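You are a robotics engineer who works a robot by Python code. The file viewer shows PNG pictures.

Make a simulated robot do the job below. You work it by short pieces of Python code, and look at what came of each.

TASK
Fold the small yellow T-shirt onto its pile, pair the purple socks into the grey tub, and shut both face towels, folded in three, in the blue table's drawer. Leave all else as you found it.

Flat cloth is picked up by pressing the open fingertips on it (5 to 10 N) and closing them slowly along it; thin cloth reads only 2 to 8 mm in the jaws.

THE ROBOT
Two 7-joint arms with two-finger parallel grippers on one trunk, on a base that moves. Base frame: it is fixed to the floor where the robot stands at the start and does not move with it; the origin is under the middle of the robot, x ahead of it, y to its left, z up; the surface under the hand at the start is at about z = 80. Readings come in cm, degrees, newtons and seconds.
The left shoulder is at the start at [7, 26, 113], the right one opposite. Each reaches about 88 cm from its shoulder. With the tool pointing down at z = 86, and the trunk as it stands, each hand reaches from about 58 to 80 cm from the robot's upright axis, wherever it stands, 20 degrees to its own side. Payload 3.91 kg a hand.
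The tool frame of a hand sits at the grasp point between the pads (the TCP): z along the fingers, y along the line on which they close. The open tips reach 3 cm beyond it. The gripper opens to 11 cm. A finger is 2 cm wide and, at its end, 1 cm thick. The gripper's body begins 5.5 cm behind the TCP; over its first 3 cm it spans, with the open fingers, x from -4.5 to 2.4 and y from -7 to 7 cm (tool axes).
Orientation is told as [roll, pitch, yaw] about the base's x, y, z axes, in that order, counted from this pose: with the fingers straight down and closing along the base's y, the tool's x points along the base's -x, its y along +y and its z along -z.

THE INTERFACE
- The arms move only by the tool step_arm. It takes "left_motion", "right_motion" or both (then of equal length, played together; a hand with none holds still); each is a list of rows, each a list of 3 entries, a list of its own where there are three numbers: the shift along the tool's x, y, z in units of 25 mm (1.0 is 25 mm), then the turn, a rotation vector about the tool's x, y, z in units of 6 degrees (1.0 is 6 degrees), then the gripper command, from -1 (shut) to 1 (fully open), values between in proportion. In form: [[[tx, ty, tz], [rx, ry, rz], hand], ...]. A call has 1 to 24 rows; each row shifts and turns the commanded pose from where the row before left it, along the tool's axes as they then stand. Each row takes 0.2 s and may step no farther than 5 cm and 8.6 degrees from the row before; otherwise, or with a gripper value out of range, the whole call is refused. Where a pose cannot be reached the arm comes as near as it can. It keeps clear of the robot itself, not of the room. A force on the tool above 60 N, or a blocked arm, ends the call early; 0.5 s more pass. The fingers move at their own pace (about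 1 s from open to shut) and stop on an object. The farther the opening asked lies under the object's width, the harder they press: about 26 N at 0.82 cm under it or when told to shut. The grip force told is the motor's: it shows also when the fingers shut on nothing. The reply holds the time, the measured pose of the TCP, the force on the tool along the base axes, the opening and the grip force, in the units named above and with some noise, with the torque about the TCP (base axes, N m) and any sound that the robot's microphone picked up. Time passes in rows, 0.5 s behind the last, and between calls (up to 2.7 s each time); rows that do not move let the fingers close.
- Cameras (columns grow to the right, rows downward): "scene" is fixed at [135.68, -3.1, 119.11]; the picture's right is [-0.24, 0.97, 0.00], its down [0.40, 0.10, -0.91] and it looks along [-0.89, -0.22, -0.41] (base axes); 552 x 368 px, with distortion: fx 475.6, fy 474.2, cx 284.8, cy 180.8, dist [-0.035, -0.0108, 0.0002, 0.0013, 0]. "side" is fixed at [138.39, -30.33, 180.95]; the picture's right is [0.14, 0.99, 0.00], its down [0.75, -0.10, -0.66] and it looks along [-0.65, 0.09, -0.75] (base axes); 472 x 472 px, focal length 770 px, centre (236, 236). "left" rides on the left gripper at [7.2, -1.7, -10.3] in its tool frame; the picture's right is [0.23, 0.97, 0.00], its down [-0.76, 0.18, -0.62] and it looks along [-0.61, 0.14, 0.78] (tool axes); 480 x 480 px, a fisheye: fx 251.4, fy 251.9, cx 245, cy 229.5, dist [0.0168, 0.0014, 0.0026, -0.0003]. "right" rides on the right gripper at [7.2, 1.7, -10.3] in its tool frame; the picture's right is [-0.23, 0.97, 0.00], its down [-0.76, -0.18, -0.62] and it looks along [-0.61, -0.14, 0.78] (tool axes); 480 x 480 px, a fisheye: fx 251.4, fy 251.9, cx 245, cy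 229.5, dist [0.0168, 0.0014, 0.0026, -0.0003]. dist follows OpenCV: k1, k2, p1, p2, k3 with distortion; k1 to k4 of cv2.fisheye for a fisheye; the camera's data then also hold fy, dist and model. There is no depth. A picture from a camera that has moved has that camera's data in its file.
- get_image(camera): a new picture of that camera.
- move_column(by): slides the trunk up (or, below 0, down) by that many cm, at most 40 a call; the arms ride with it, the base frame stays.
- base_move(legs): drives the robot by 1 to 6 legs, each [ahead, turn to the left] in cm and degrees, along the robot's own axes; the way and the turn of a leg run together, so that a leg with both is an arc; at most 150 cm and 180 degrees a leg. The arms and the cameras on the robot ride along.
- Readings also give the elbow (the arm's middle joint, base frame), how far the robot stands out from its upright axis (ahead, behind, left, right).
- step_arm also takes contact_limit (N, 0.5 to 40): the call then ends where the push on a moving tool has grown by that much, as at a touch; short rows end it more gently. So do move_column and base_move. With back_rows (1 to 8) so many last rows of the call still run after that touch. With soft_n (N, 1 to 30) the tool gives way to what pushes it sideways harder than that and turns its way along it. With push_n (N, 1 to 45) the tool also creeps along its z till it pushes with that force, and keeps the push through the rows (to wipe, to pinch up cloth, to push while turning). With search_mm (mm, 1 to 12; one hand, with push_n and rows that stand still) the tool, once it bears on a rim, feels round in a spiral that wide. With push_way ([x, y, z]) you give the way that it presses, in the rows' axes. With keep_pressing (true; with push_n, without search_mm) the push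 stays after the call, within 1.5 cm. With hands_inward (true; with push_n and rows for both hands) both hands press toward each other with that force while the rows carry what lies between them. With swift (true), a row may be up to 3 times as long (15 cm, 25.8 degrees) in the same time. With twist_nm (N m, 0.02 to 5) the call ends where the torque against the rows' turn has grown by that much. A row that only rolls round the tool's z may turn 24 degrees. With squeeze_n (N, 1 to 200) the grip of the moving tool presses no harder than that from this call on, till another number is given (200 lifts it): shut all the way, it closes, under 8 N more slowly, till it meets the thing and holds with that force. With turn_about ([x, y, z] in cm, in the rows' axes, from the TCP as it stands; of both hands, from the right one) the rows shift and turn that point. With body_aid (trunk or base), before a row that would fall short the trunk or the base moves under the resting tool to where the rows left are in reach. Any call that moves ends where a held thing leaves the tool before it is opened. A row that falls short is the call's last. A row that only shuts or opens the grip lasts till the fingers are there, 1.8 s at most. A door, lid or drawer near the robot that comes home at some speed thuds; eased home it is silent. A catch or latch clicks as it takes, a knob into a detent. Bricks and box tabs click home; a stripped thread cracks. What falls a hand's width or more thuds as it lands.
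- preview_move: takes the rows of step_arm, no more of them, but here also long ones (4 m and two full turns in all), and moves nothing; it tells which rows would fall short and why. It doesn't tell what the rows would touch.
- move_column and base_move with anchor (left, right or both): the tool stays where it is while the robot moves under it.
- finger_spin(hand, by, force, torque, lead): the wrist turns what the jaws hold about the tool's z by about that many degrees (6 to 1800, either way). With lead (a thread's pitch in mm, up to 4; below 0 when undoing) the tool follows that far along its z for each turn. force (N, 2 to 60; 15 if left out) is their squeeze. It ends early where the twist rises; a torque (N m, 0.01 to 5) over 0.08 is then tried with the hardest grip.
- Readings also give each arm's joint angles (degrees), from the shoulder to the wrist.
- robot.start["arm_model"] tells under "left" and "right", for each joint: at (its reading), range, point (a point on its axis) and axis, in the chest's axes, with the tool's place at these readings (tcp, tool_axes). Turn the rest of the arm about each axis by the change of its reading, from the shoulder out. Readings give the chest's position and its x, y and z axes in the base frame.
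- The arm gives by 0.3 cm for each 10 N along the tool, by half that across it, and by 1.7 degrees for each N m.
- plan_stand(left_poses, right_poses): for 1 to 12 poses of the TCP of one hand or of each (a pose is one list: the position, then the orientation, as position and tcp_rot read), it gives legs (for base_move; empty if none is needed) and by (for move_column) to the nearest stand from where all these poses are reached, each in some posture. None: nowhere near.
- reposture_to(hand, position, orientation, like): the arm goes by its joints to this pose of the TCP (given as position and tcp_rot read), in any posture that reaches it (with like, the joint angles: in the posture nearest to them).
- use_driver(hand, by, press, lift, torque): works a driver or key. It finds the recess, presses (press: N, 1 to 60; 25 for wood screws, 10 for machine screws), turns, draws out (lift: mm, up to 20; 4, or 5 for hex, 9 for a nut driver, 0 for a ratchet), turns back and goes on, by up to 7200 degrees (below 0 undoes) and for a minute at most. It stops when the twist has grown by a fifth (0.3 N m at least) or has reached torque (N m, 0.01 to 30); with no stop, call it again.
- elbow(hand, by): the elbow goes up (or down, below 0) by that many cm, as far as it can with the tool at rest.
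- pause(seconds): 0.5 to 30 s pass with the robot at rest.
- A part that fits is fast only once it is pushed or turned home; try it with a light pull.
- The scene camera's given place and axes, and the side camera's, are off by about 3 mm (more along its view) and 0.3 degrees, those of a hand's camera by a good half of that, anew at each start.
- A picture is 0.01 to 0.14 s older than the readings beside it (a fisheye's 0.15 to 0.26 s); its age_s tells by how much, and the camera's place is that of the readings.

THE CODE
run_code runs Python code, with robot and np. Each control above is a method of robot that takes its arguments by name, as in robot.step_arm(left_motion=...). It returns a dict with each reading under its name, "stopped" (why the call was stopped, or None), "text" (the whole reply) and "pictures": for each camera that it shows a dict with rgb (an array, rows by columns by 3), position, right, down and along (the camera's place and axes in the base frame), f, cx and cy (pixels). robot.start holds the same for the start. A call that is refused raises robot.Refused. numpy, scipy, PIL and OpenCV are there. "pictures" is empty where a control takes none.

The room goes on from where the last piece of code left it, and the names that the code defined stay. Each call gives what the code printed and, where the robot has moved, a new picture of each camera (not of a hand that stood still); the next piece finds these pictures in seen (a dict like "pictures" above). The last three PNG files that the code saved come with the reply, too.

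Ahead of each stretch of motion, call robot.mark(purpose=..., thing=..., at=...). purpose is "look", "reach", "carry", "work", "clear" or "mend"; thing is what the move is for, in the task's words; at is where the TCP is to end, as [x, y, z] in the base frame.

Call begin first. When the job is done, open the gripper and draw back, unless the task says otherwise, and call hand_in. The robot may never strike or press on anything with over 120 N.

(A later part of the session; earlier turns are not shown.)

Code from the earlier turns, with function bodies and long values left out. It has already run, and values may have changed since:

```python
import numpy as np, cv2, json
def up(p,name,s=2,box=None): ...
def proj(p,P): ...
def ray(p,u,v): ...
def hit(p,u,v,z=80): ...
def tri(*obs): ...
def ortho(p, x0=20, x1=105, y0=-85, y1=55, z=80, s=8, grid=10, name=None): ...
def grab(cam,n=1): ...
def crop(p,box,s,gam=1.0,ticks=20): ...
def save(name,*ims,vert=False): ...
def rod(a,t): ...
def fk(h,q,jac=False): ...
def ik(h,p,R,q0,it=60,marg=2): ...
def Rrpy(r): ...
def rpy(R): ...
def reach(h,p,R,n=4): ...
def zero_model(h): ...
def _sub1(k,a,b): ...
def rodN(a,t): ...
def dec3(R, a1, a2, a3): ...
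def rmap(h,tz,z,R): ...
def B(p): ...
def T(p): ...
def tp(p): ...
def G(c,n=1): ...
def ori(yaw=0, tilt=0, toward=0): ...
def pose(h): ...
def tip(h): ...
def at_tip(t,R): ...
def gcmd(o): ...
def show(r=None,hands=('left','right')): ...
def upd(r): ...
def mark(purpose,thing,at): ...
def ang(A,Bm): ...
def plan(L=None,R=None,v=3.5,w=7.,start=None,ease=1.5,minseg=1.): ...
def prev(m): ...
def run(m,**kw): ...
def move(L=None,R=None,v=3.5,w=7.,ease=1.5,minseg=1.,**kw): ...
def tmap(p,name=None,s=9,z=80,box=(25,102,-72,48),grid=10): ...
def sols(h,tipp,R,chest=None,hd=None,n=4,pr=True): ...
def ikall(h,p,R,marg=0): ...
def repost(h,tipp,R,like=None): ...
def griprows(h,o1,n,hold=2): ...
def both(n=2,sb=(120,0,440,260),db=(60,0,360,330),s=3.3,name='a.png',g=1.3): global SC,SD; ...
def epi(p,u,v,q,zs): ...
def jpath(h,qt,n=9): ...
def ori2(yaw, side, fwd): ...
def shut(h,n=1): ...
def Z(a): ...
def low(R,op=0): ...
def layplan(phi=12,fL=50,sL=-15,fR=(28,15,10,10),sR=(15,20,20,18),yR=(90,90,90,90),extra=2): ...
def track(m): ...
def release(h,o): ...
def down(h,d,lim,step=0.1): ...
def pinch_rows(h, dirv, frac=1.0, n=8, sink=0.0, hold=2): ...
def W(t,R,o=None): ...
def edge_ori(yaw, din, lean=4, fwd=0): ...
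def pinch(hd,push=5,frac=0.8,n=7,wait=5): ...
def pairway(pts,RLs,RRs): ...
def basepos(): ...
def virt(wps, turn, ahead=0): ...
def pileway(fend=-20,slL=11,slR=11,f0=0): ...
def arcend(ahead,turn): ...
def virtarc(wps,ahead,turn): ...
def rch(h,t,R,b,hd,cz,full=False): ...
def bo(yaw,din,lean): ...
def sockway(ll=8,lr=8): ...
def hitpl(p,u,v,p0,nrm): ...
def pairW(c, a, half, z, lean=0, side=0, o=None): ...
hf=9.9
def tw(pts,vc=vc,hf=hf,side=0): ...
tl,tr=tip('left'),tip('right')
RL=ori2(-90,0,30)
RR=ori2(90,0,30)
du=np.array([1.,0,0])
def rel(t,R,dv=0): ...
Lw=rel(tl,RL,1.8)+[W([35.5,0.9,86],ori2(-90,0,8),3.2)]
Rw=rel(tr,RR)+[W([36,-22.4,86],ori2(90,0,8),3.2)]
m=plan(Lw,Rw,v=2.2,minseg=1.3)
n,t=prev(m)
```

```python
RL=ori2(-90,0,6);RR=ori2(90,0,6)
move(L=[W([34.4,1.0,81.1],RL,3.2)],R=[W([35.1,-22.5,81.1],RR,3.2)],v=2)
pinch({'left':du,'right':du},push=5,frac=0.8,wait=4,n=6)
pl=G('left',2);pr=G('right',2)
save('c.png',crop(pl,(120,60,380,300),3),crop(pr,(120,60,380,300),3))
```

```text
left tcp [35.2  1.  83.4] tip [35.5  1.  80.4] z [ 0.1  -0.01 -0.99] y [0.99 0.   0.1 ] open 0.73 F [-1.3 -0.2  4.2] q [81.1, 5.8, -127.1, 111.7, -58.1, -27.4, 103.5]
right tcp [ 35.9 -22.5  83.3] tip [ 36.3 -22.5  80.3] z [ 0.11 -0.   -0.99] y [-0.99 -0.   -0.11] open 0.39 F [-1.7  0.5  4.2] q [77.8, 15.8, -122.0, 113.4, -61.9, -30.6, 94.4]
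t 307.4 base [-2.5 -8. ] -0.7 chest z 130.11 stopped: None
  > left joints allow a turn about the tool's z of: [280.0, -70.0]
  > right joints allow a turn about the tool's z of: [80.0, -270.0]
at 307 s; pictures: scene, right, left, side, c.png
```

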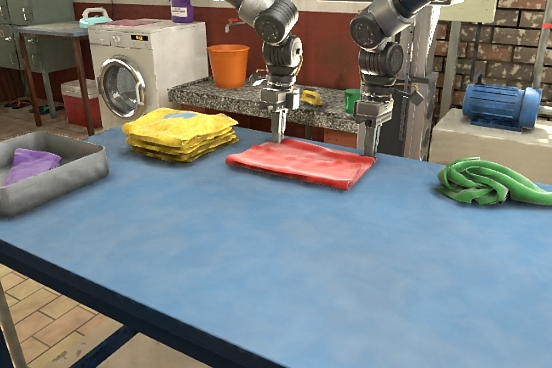

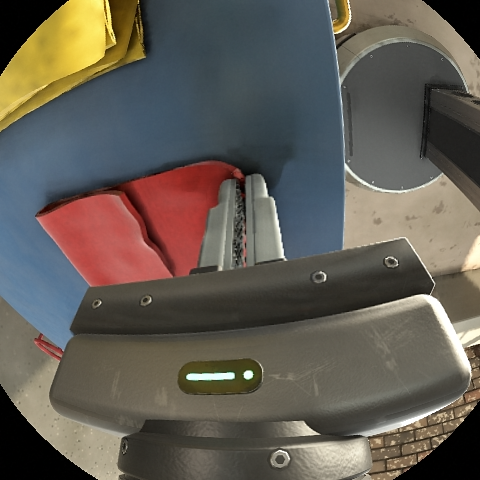

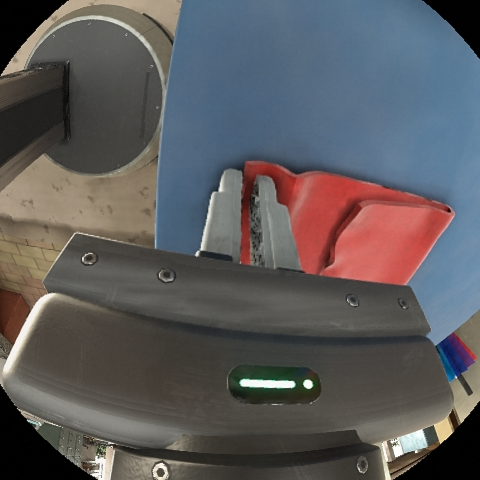

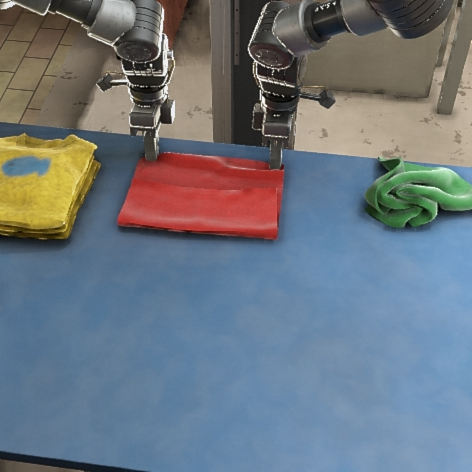

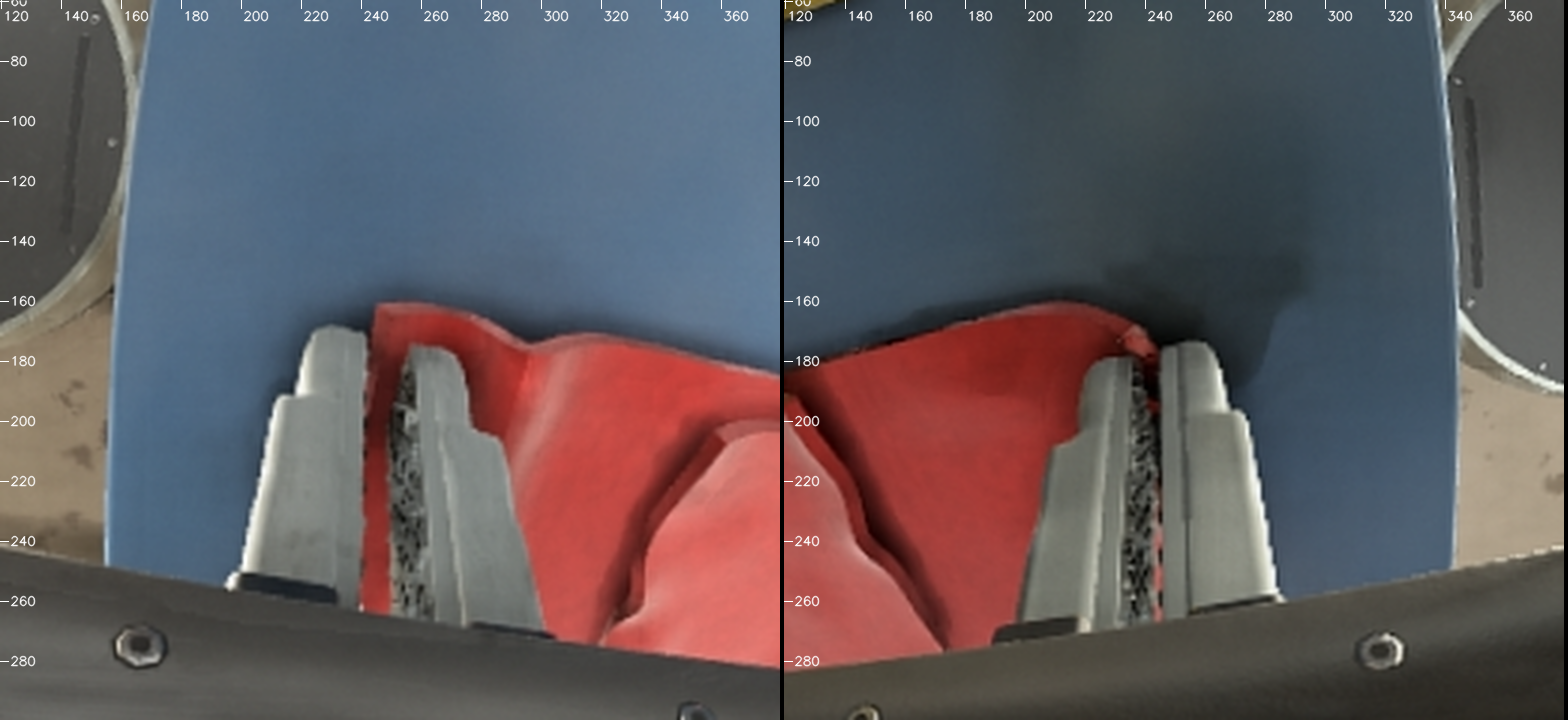

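```python
tl,tr=tip('left'),tip('right')
mark('work','red face towel',[51,-22.5,85.5])
move(L=[W(tl+[0.8,0,3.2],ori2(-90,0,2))],R=[W(tr+[0.8,0,3.2],ori2(90,0,2))],v=1.5,ease=1);show()
pl=G('left',2);pr=G('right',2);sc=G('scene',3)
save('c.png',crop(pl,(120,60,380,300),3),crop(pr,(120,60,380,300),3))
save('a.png',crop(sc,(200,80,400,220),5))
```

```text
left tcp [36.3  1.  86.4] tip [36.4  1.  83.4] z [ 0.03  0.01 -1.  ] y [ 1.   -0.    0.03] open 0.26 F [ 0.  -0.1  0.2] q [85.1, 7.3, -123.9, 112.1, -59.8, -18.6, 102.4]
right tcp [ 37.  -22.4  86.4] tip [ 37.1 -22.4  83.4] z [ 0.03 -0.   -1.  ] y [-1.    0.   -0.03] open 0.39 F [-0.1  0.4 -0.4] q [81.9, 17.0, -118.9, 113.7, -64.0, -21.1, 93.7]
t 308.6 base [-2.5 -8. ] -0.7 chest z 130.1 stopped: None
  > left joints allow a turn about the tool's z of: [280.0, -70.0]
  > right joints allow a turn about the tool's z of: [80.0, -270.0]
at 309 s; pictures: scene, right, left, side, c.png, a.png
```

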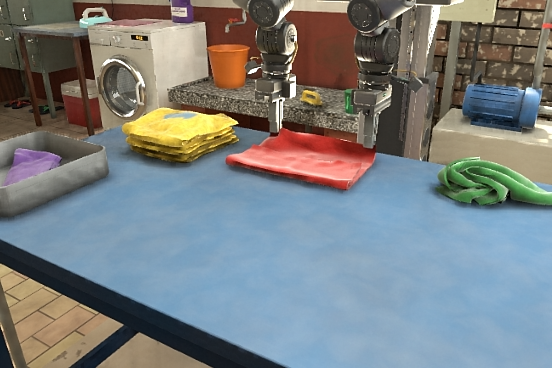

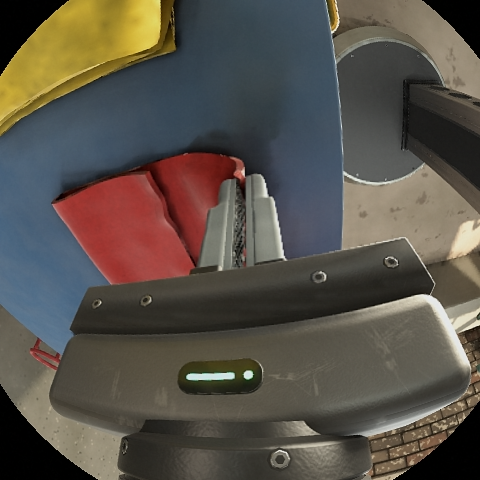

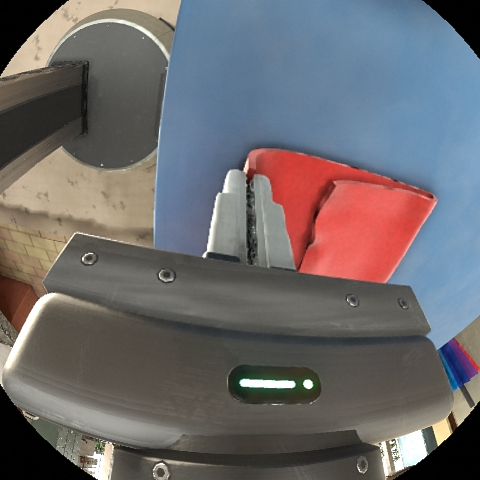

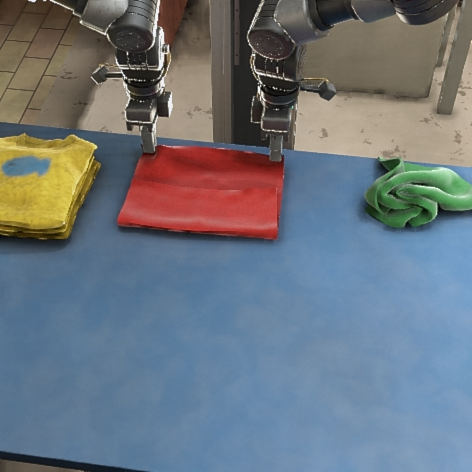

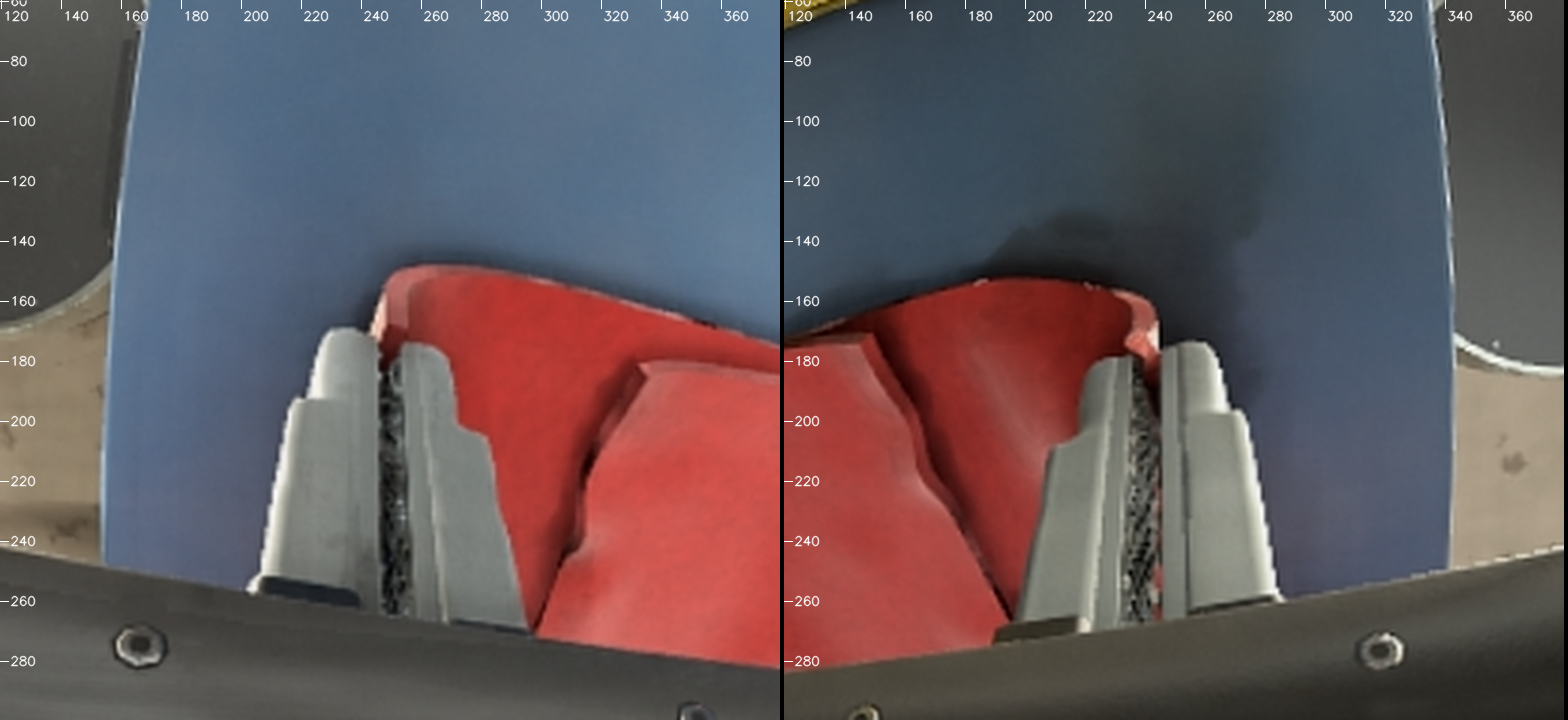

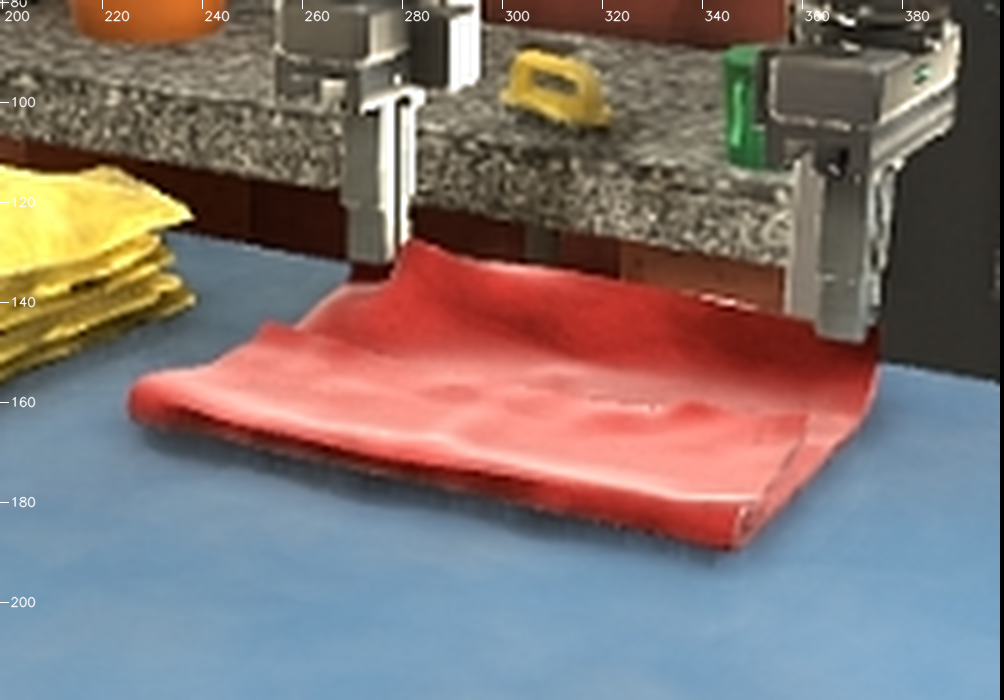

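```python
Lw=[W([u,1.0,z],ori2(-90,0,l)) for u,z,l in((39.2,86.6,-3),(43.8,87.7,-12),(48.2,86,-22),(50.6,83.3,-28))]
Rw=[W([u,-22.4,z],ori2(90,0,l)) for u,z,l in((39.9,86.3,-3),(44.3,87.2,-12),(48.4,85.6,-22),(50.7,83.3,-28))]
m=plan(Lw,Rw,v=1.6,w=5,ease=1.5);n,t=prev(m);print(n,t)
if 'every' in t:
    run(m);show()
    sc=G('scene',3);sd=G('side',3);pl=G('left',3);pr=G('right',3)
    save('a.png',crop(sc,(200,80,400,220),4),crop(sd,(80,110,320,260),4))
    save('b.png',tmap(pl,s=20,z=81.5,box=(32,62,-32,10),grid=2),tmap(pr,s=20,z=81.5,box=(32,62,-32,10),grid=2))
```

```text
14 left hand would fall short: row 14 (row 14: joint 3 at its end (1 is at the shoulder); short by 0.4 cm and 1.0 degrees; another posture of the arm reaches the last pose; with body_aid the robot looks for a place from which the rows are in reach)
at 309 s; pictures: scene, side
```

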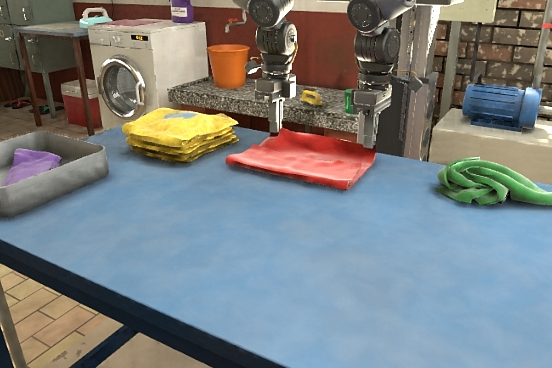

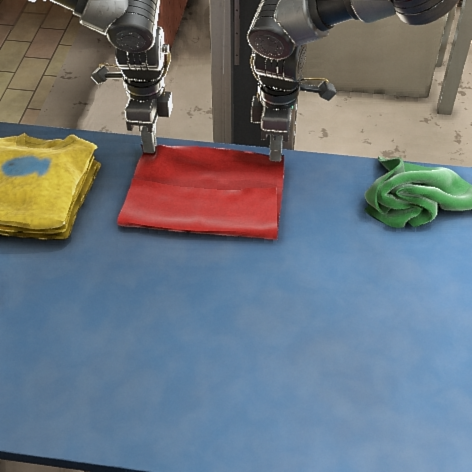

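```python
Lw=[W([u,1.0,z],ori2(-90,0,l)) for u,z,l in((39.2,86.6,-3),(43.8,87.7,-10),(48.2,86,-17),(50.6,83.3,-20))]
Rw=[W([u,-22.4,z],ori2(90,0,l)) for u,z,l in((39.9,86.3,-3),(44.3,87.2,-10),(48.4,85.6,-17),(50.7,83.3,-20))]
m=plan(Lw,Rw,v=1.6,w=5,ease=1.5);n,t=prev(m);print(n,t)
if 'every' in t:
    run(m);show()
    sc=G('scene',3);sd=G('side',3);pl=G('left',3);pr=G('right',3)
    save('a.png',crop(sc,(200,80,400,220),4),crop(sd,(80,110,320,260),4))
    save('b.png',tmap(pl,s=20,z=81.5,box=(32,62,-32,10),grid=2),tmap(pr,s=20,z=81.5,box=(32,62,-32,10),grid=2))
```

```text
13 every row is in reach
left tcp [51.6  0.9 86.2] tip [50.6  0.9 83.3] z [-0.34 -0.   -0.94] y [ 0.94 -0.   -0.34] open 0.26 F [0.2 0.1 0.4] q [82.9, -4.0, -129.9, 51.1, -63.6, 34.9, 59.6]
right tcp [ 51.7 -22.4  86. ] tip [ 50.7 -22.4  83.2] z [-0.34 -0.   -0.94] y [-0.94 -0.    0.34] open 0.39 F [-0.4  0.1 -0.2] q [82.1, 0.6, -126.8, 51.5, -67.7, 31.4, 52.4]
t 311.7 base [-2.5 -8. ] -0.7 chest z 130.18 stopped: None
  > left joints allow a turn about the tool's z of: [240.0, -130.0]
  > right joints allow a turn about the tool's z of: [130.0, -240.0]
at 312 s; pictures: scene, right, left, side, a.png, b.png
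```

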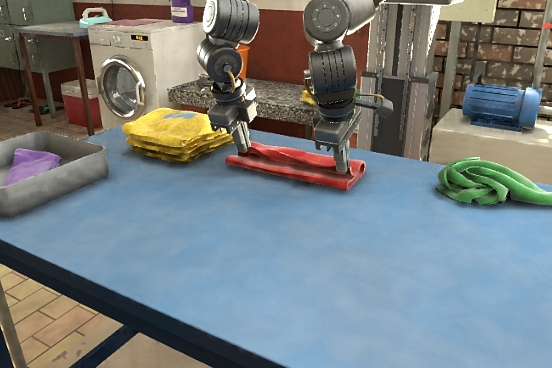

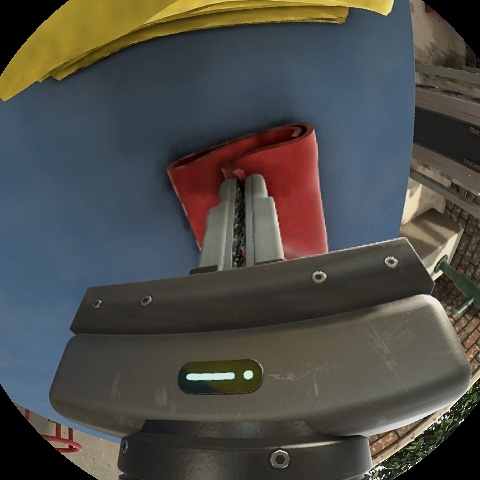

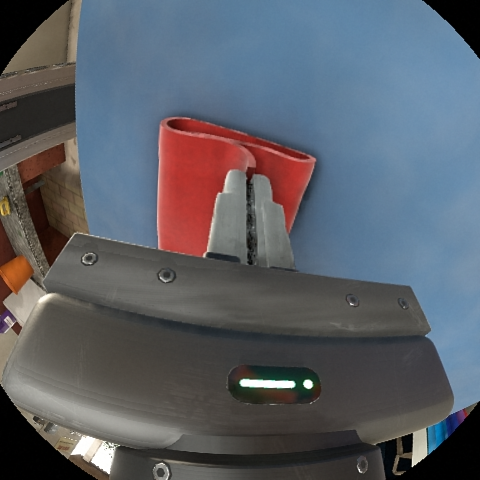

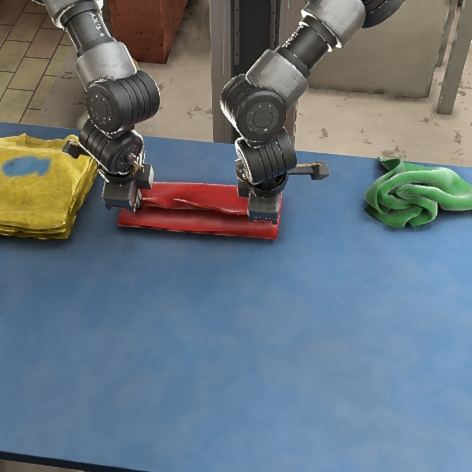

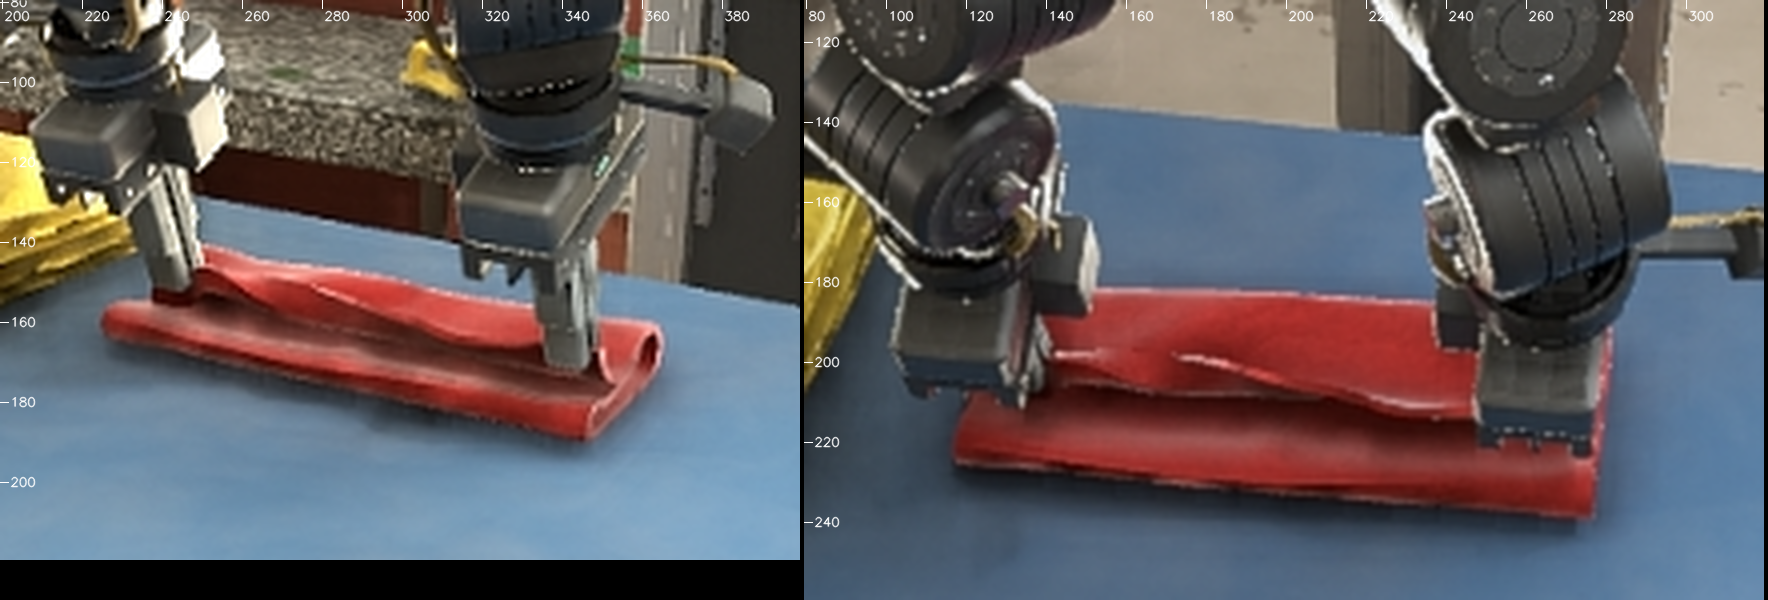

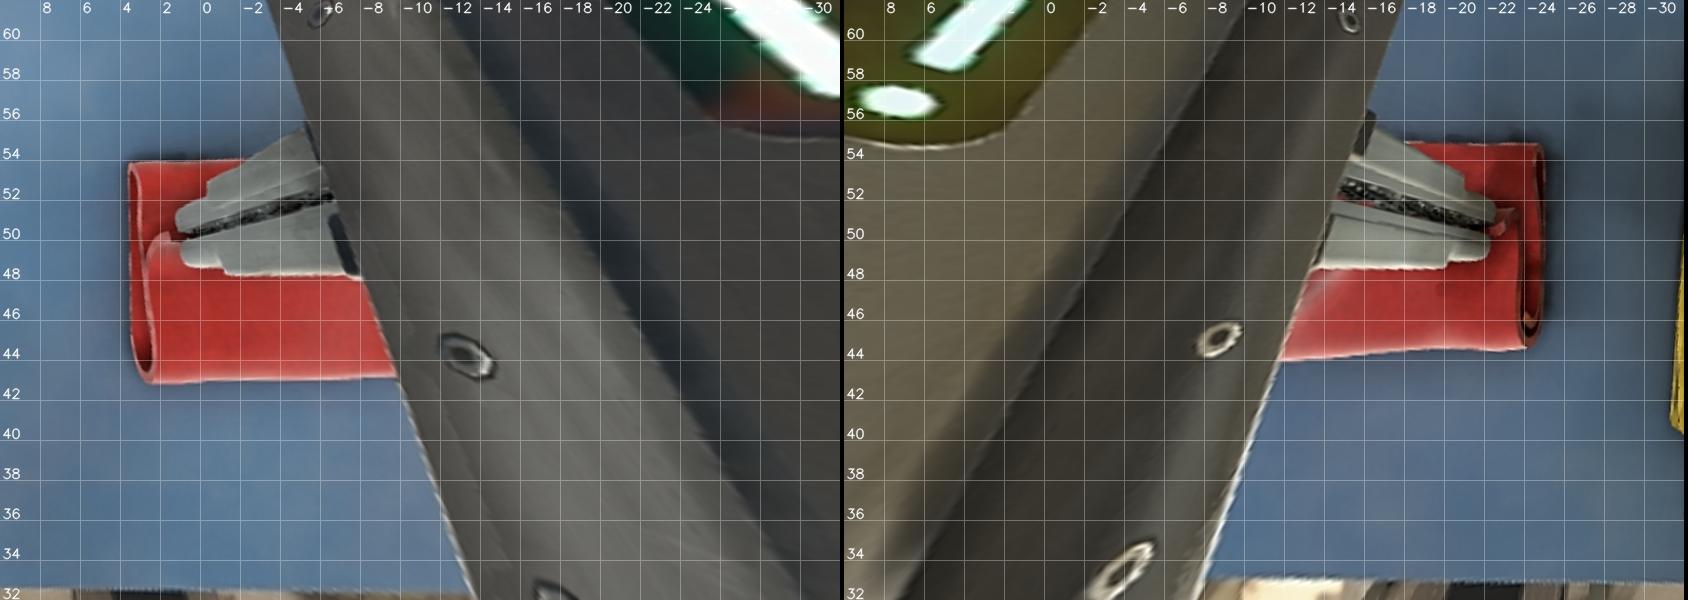

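```python
tl,tr=tip('left'),tip('right')
def rel(t,yaw):
    R=ori2(yaw,0,-18)
    return [W(t+du*0.5,R,0.9),W(t+du*1.2+[0,0,0.1],R,2.2),W(t+du*1.8+[0,0,0.3],ori2(yaw,0,-15),3.0),W(t+du*3.6+[0,0,1.3],ori2(yaw,0,-10),3.2),W(t+du*3.5+[0,0,6],ori2(yaw,0,0),3.4)]
Lw=rel(tl,-90)+[W([51,2,95],ori2(-90,0,6),4)];Rw=rel(tr,90)+[W([47,-24,96],ori2(90,0,20),4)]
m=plan(Lw,Rw,v=2.4,minseg=1.3);n,t=prev(m);print(n,t)
if 'every' in t:
    mark('clear','red face towel',Rw[-1][0])
    run(m);show()
    sc=G('scene',3);sd=G('side',3);pl=G('left',3);pr=G('right',3)
    save('a.png',crop(sc,(200,80,400,220),4),crop(sd,(80,110,320,260),4))
    save('b.png',tmap(pl,s=20,z=81.5,box=(32,62,-32,10),grid=2),tmap(pr,s=20,z=81.5,box=(32,62,-32,10),grid=2))
```

```text
14 every row is in reach
left tcp [50.8  2.  97.9] tip [51.1  2.  95. ] z [ 0.1  0.  -1. ] y [1.  0.  0.1] open 3.85 F [0.  0.  0.7] q [97.7, 12.0, -115.5, 96.9, -65.0, -1.0, 84.9]
right tcp [ 46.1 -24.   98.8] tip [ 47.1 -24.   96. ] z [ 0.33  0.   -0.94] y [-0.94  0.   -0.33] open 3.98 F [-0.4 -0.1 -0.1] q [97.9, 20.4, -115.7, 120.6, -68.8, -24.3, 97.6]
t 315.2 base [-2.5 -8. ] -0.7 chest z 130.28 stopped: None
  > left joints allow a turn about the tool's z of: [270.0, -90.0]
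  > right joints allow a turn about the tool's z of: [70.0, -270.0]
at 315 s; pictures: scene, right, left, side, a.png, b.png
```

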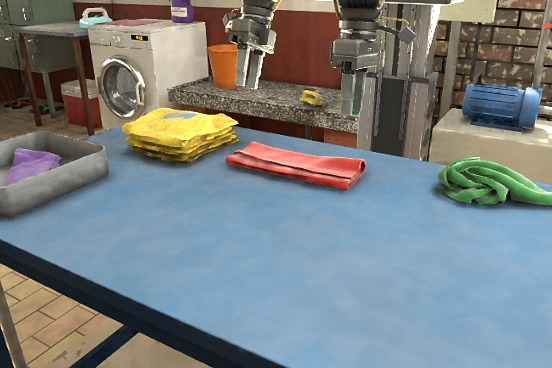

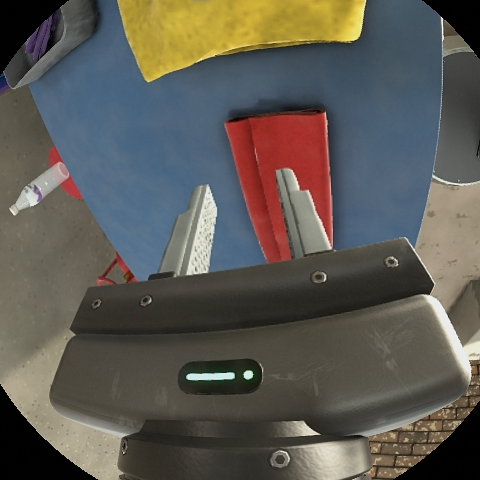

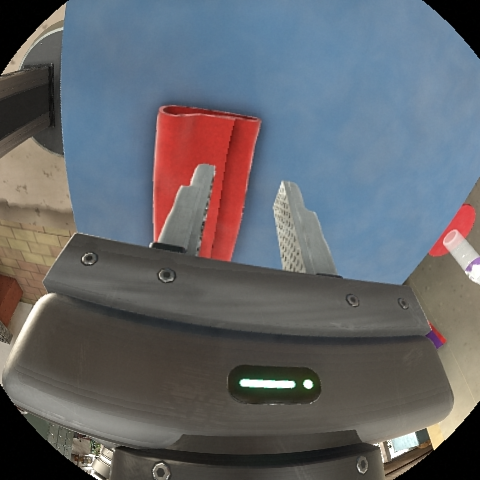

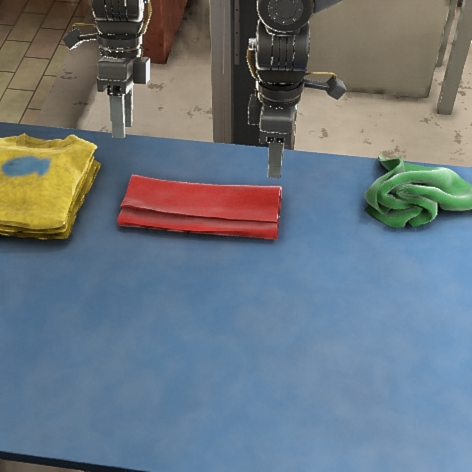

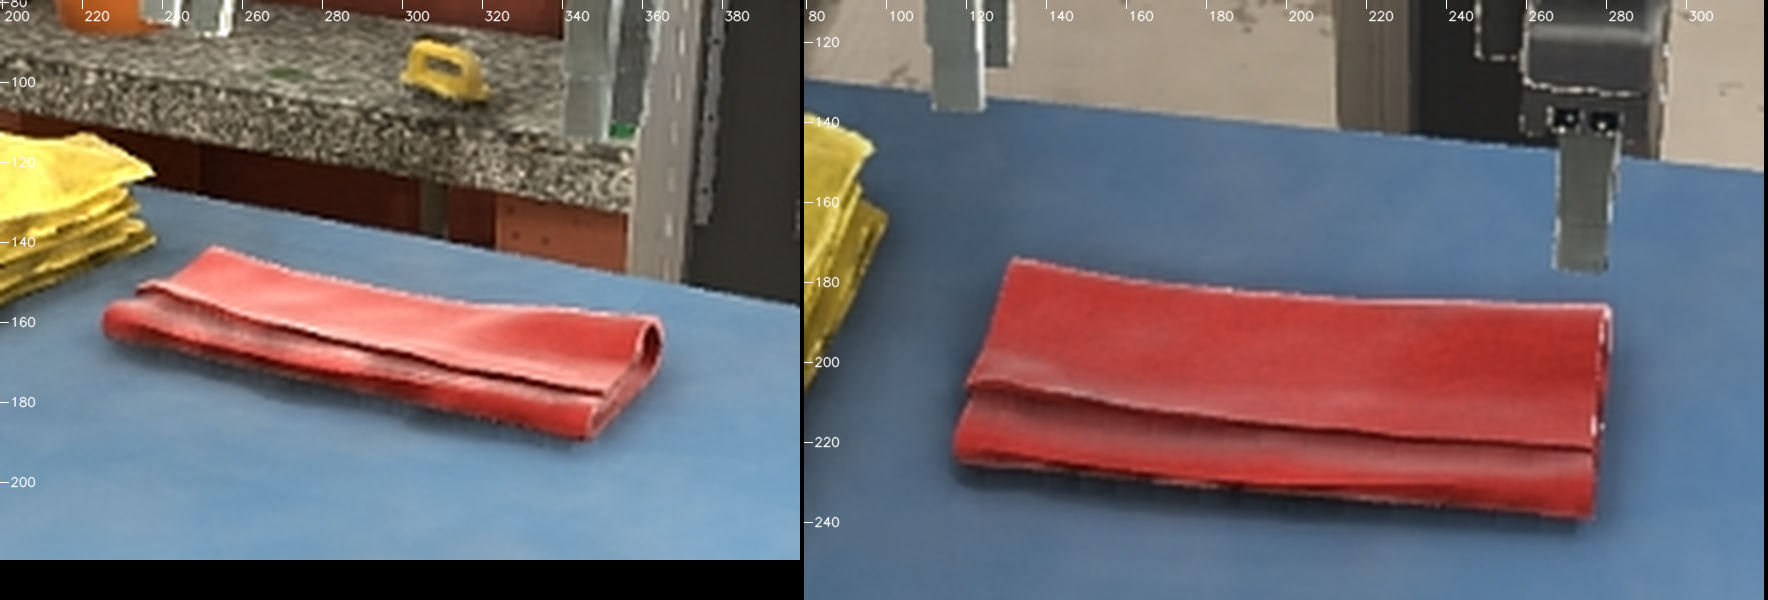

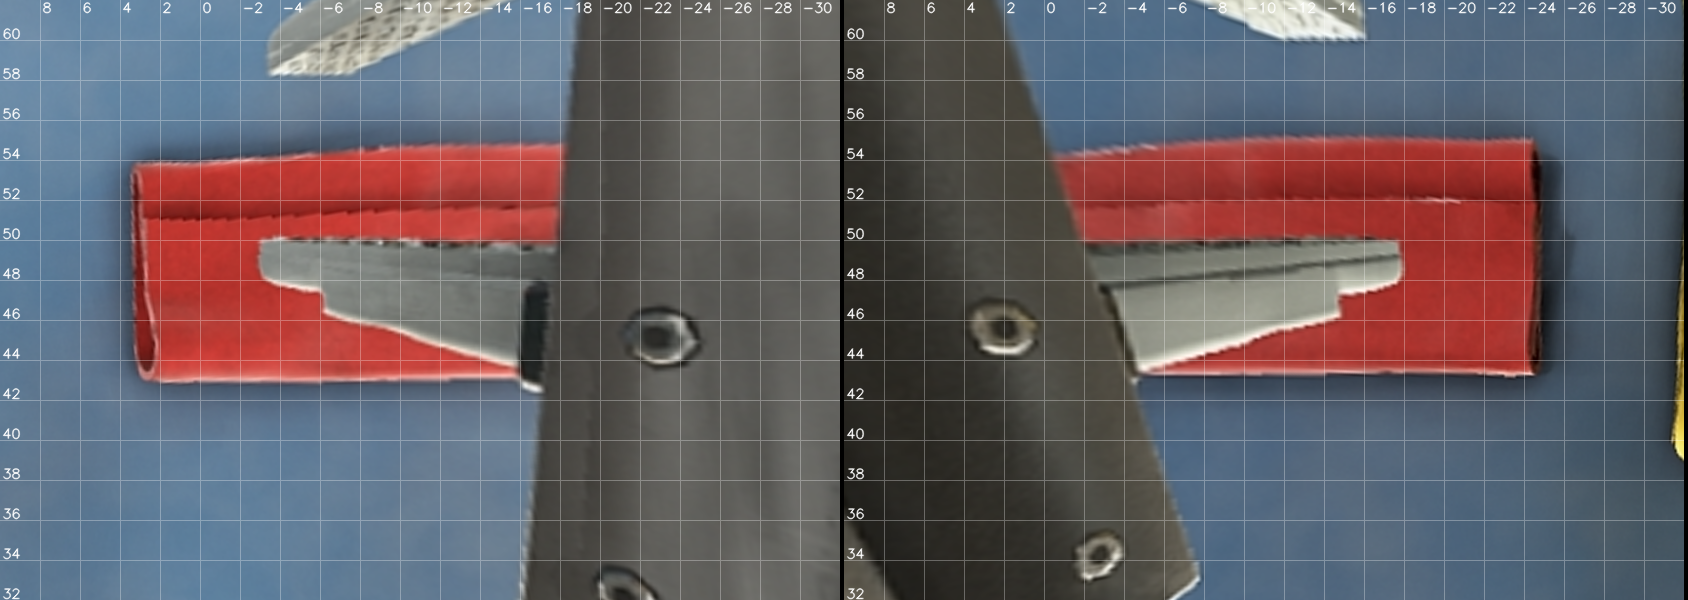

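```python
def dzw(wps,dz):return [(w[0]-[0,0,dz],)+tuple(w[1:]) for w in wps]
bar=np.array([26.2,-37.6,70.0])
def barW(u,lean,o=None,back=0):
    R=ori2(90,0,lean);return W(np.array([u,bar[1],bar[2]])+R[:,2]*(1.4-back),R,o)
for ah,turn,dz in((-18,-10,-8),(-20,-15,-8),(-20,-20,-8),(-20,-15,-14),(-23,-15,-8),(-20,-15,0)):
    b=arcend(ah,turn);hd=basepos()[1]+turn;cz=130.3+dz
    Rw=[barW(26.2,55,4,back=12),barW(26.2,55,4),barW(16,45),barW(6,30),barW(-4,20)]
    m=plan(None,dzw(virtarc(Rw,ah,turn),dz),v=4.5);print(ah,turn,dz,b.round(1),prev(m))
    print('   pick',rch('left',[49,1,80.5],ori2(-90,0,10),b,hd,cz),rch('right',[49,-22,80.5],ori2(90,0,10),b,hd,cz),'place',rch('left',[15,-27,67],ori2(-90,0,0),b,hd,cz),rch('right',[15,-48,67],ori2(90,0,0),b,hd,cz),
      'hd-30',rch('left',[15,-27,67],ori2(-90,0,0),b,-30,cz),rch('right',[15,-48,67],ori2(90,0,0),b,-30,cz))
```

```text
-18 -10 -8 [-20.4  -6.2   0. ] (20, 'right hand would fall short: row 9, 10, 11 (row 9: joint 3, 5 at its end (1 is at the shoulder); short by 3.5 cm and 0.0 degrees; another posture of the arm reaches the last pose; with body_aid the robot looks for a place from which the rows are in reach)')
   pick 26 9 place 1 30 hd-30 19 29
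-20 -15 -8 [-22.2  -5.2   0. ] (20, "right hand would fall short: row 6 (row 6: the arm can't take that pose from this posture; short by 1.6 cm and 4.0 degrees; another posture of the arm reaches the last pose; with body_aid the robot looks for a place from which the rows are in reach)")
   pick 25 -1 place 5 29 hd-30 18 29
-20 -20 -8 [-22.   -4.3   0. ] (21, 'every row is in reach')
   pick 26 -1 place 9 29 hd-30 18 27
-20 -15 -14 [-22.2  -5.2   0. ] (21, "right hand would fall short: row 6, 7, 8, 19, 20, 21 (row 6: the arm can't take that pose from this posture; short by 0.3 cm and 1.0 degrees; another posture of the arm reaches the last pose; with body_aid the robot looks for a place from which the rows are in reach)")
   pick 22 -1 place 5 25 hd-30 19 26
-23 -15 -8 [-25.2  -4.8   0. ] (20, 'every row is in reach')
   pick 26 -1 place 4 31 hd-30 19 28
-20 -15 0 [-22.2  -5.2   0. ] (20, 'every row is in reach')
   pick 28 -1 place 4 35 hd-30 19 32
at 315 s; pictures: scene, side
```

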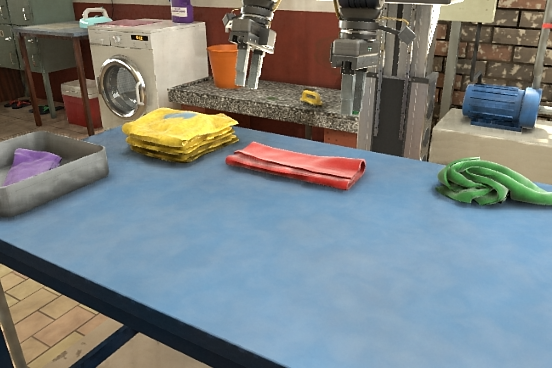

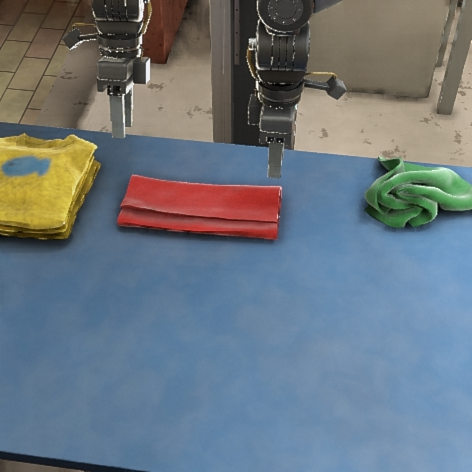

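```python
mark('reach','drawer',barW(26.2,50)[0])
upd(robot.base_move(legs=[[-19.5,-15]]));show()
Rw=[W([20,-36,86],ori2(90,0,38),3.6),barW(26.2,50,3.6,back=9)]
m=plan(None,Rw,v=3);n,t=prev(m);print(n,t)
if 'every' in t:
    run(m);show(hands=['right'])
    pr=G('right',3);pl=G('left',3)
    save('c.png',crop(pr,(0,0,480,300),3,gam=.7))
    save('a.png',crop(pl,(0,0,480,300),3,gam=.7))
```

```text
left tcp [32.  -9.3 97.9] tip [32.3 -9.4 94.9] z [ 0.09 -0.02 -1.  ] y [ 0.96 -0.26  0.1 ] open 3.85 F [ 0.1 -0.1  0.2] q [97.8, 12.1, -115.5, 97.0, -65.2, -0.9, 84.9]
right tcp [ 20.7 -33.3  98.8] tip [ 21.7 -33.5  96. ] z [ 0.32 -0.08 -0.94] y [-0.91  0.25 -0.33] open 3.98 F [-0.   0.1  0.2] q [99.1, 19.9, -117.0, 120.7, -67.5, -23.9, 97.9]
t 317.4 base [-21.8  -5. ] -15.7 chest z 130.12 stopped: None
10 every row is in reach
right tcp [ 18.  -37.7  76.9] tip [ 20.3 -37.7  74.9] z [ 0.76 -0.   -0.64] y [-0.64  0.   -0.76] open 3.69 F [-0.2  0.3  0.1] q [47.7, 38.0, -121.2, 99.7, 38.0, -48.0, -19.1]
t 319.9 base [-21.8  -5. ] -15.7 chest z 130.15 stopped: None
  > right joints allow a turn about the tool's z of: [270.0, -170.0]
at 320 s; pictures: scene, right, left, side, c.png, a.png
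```

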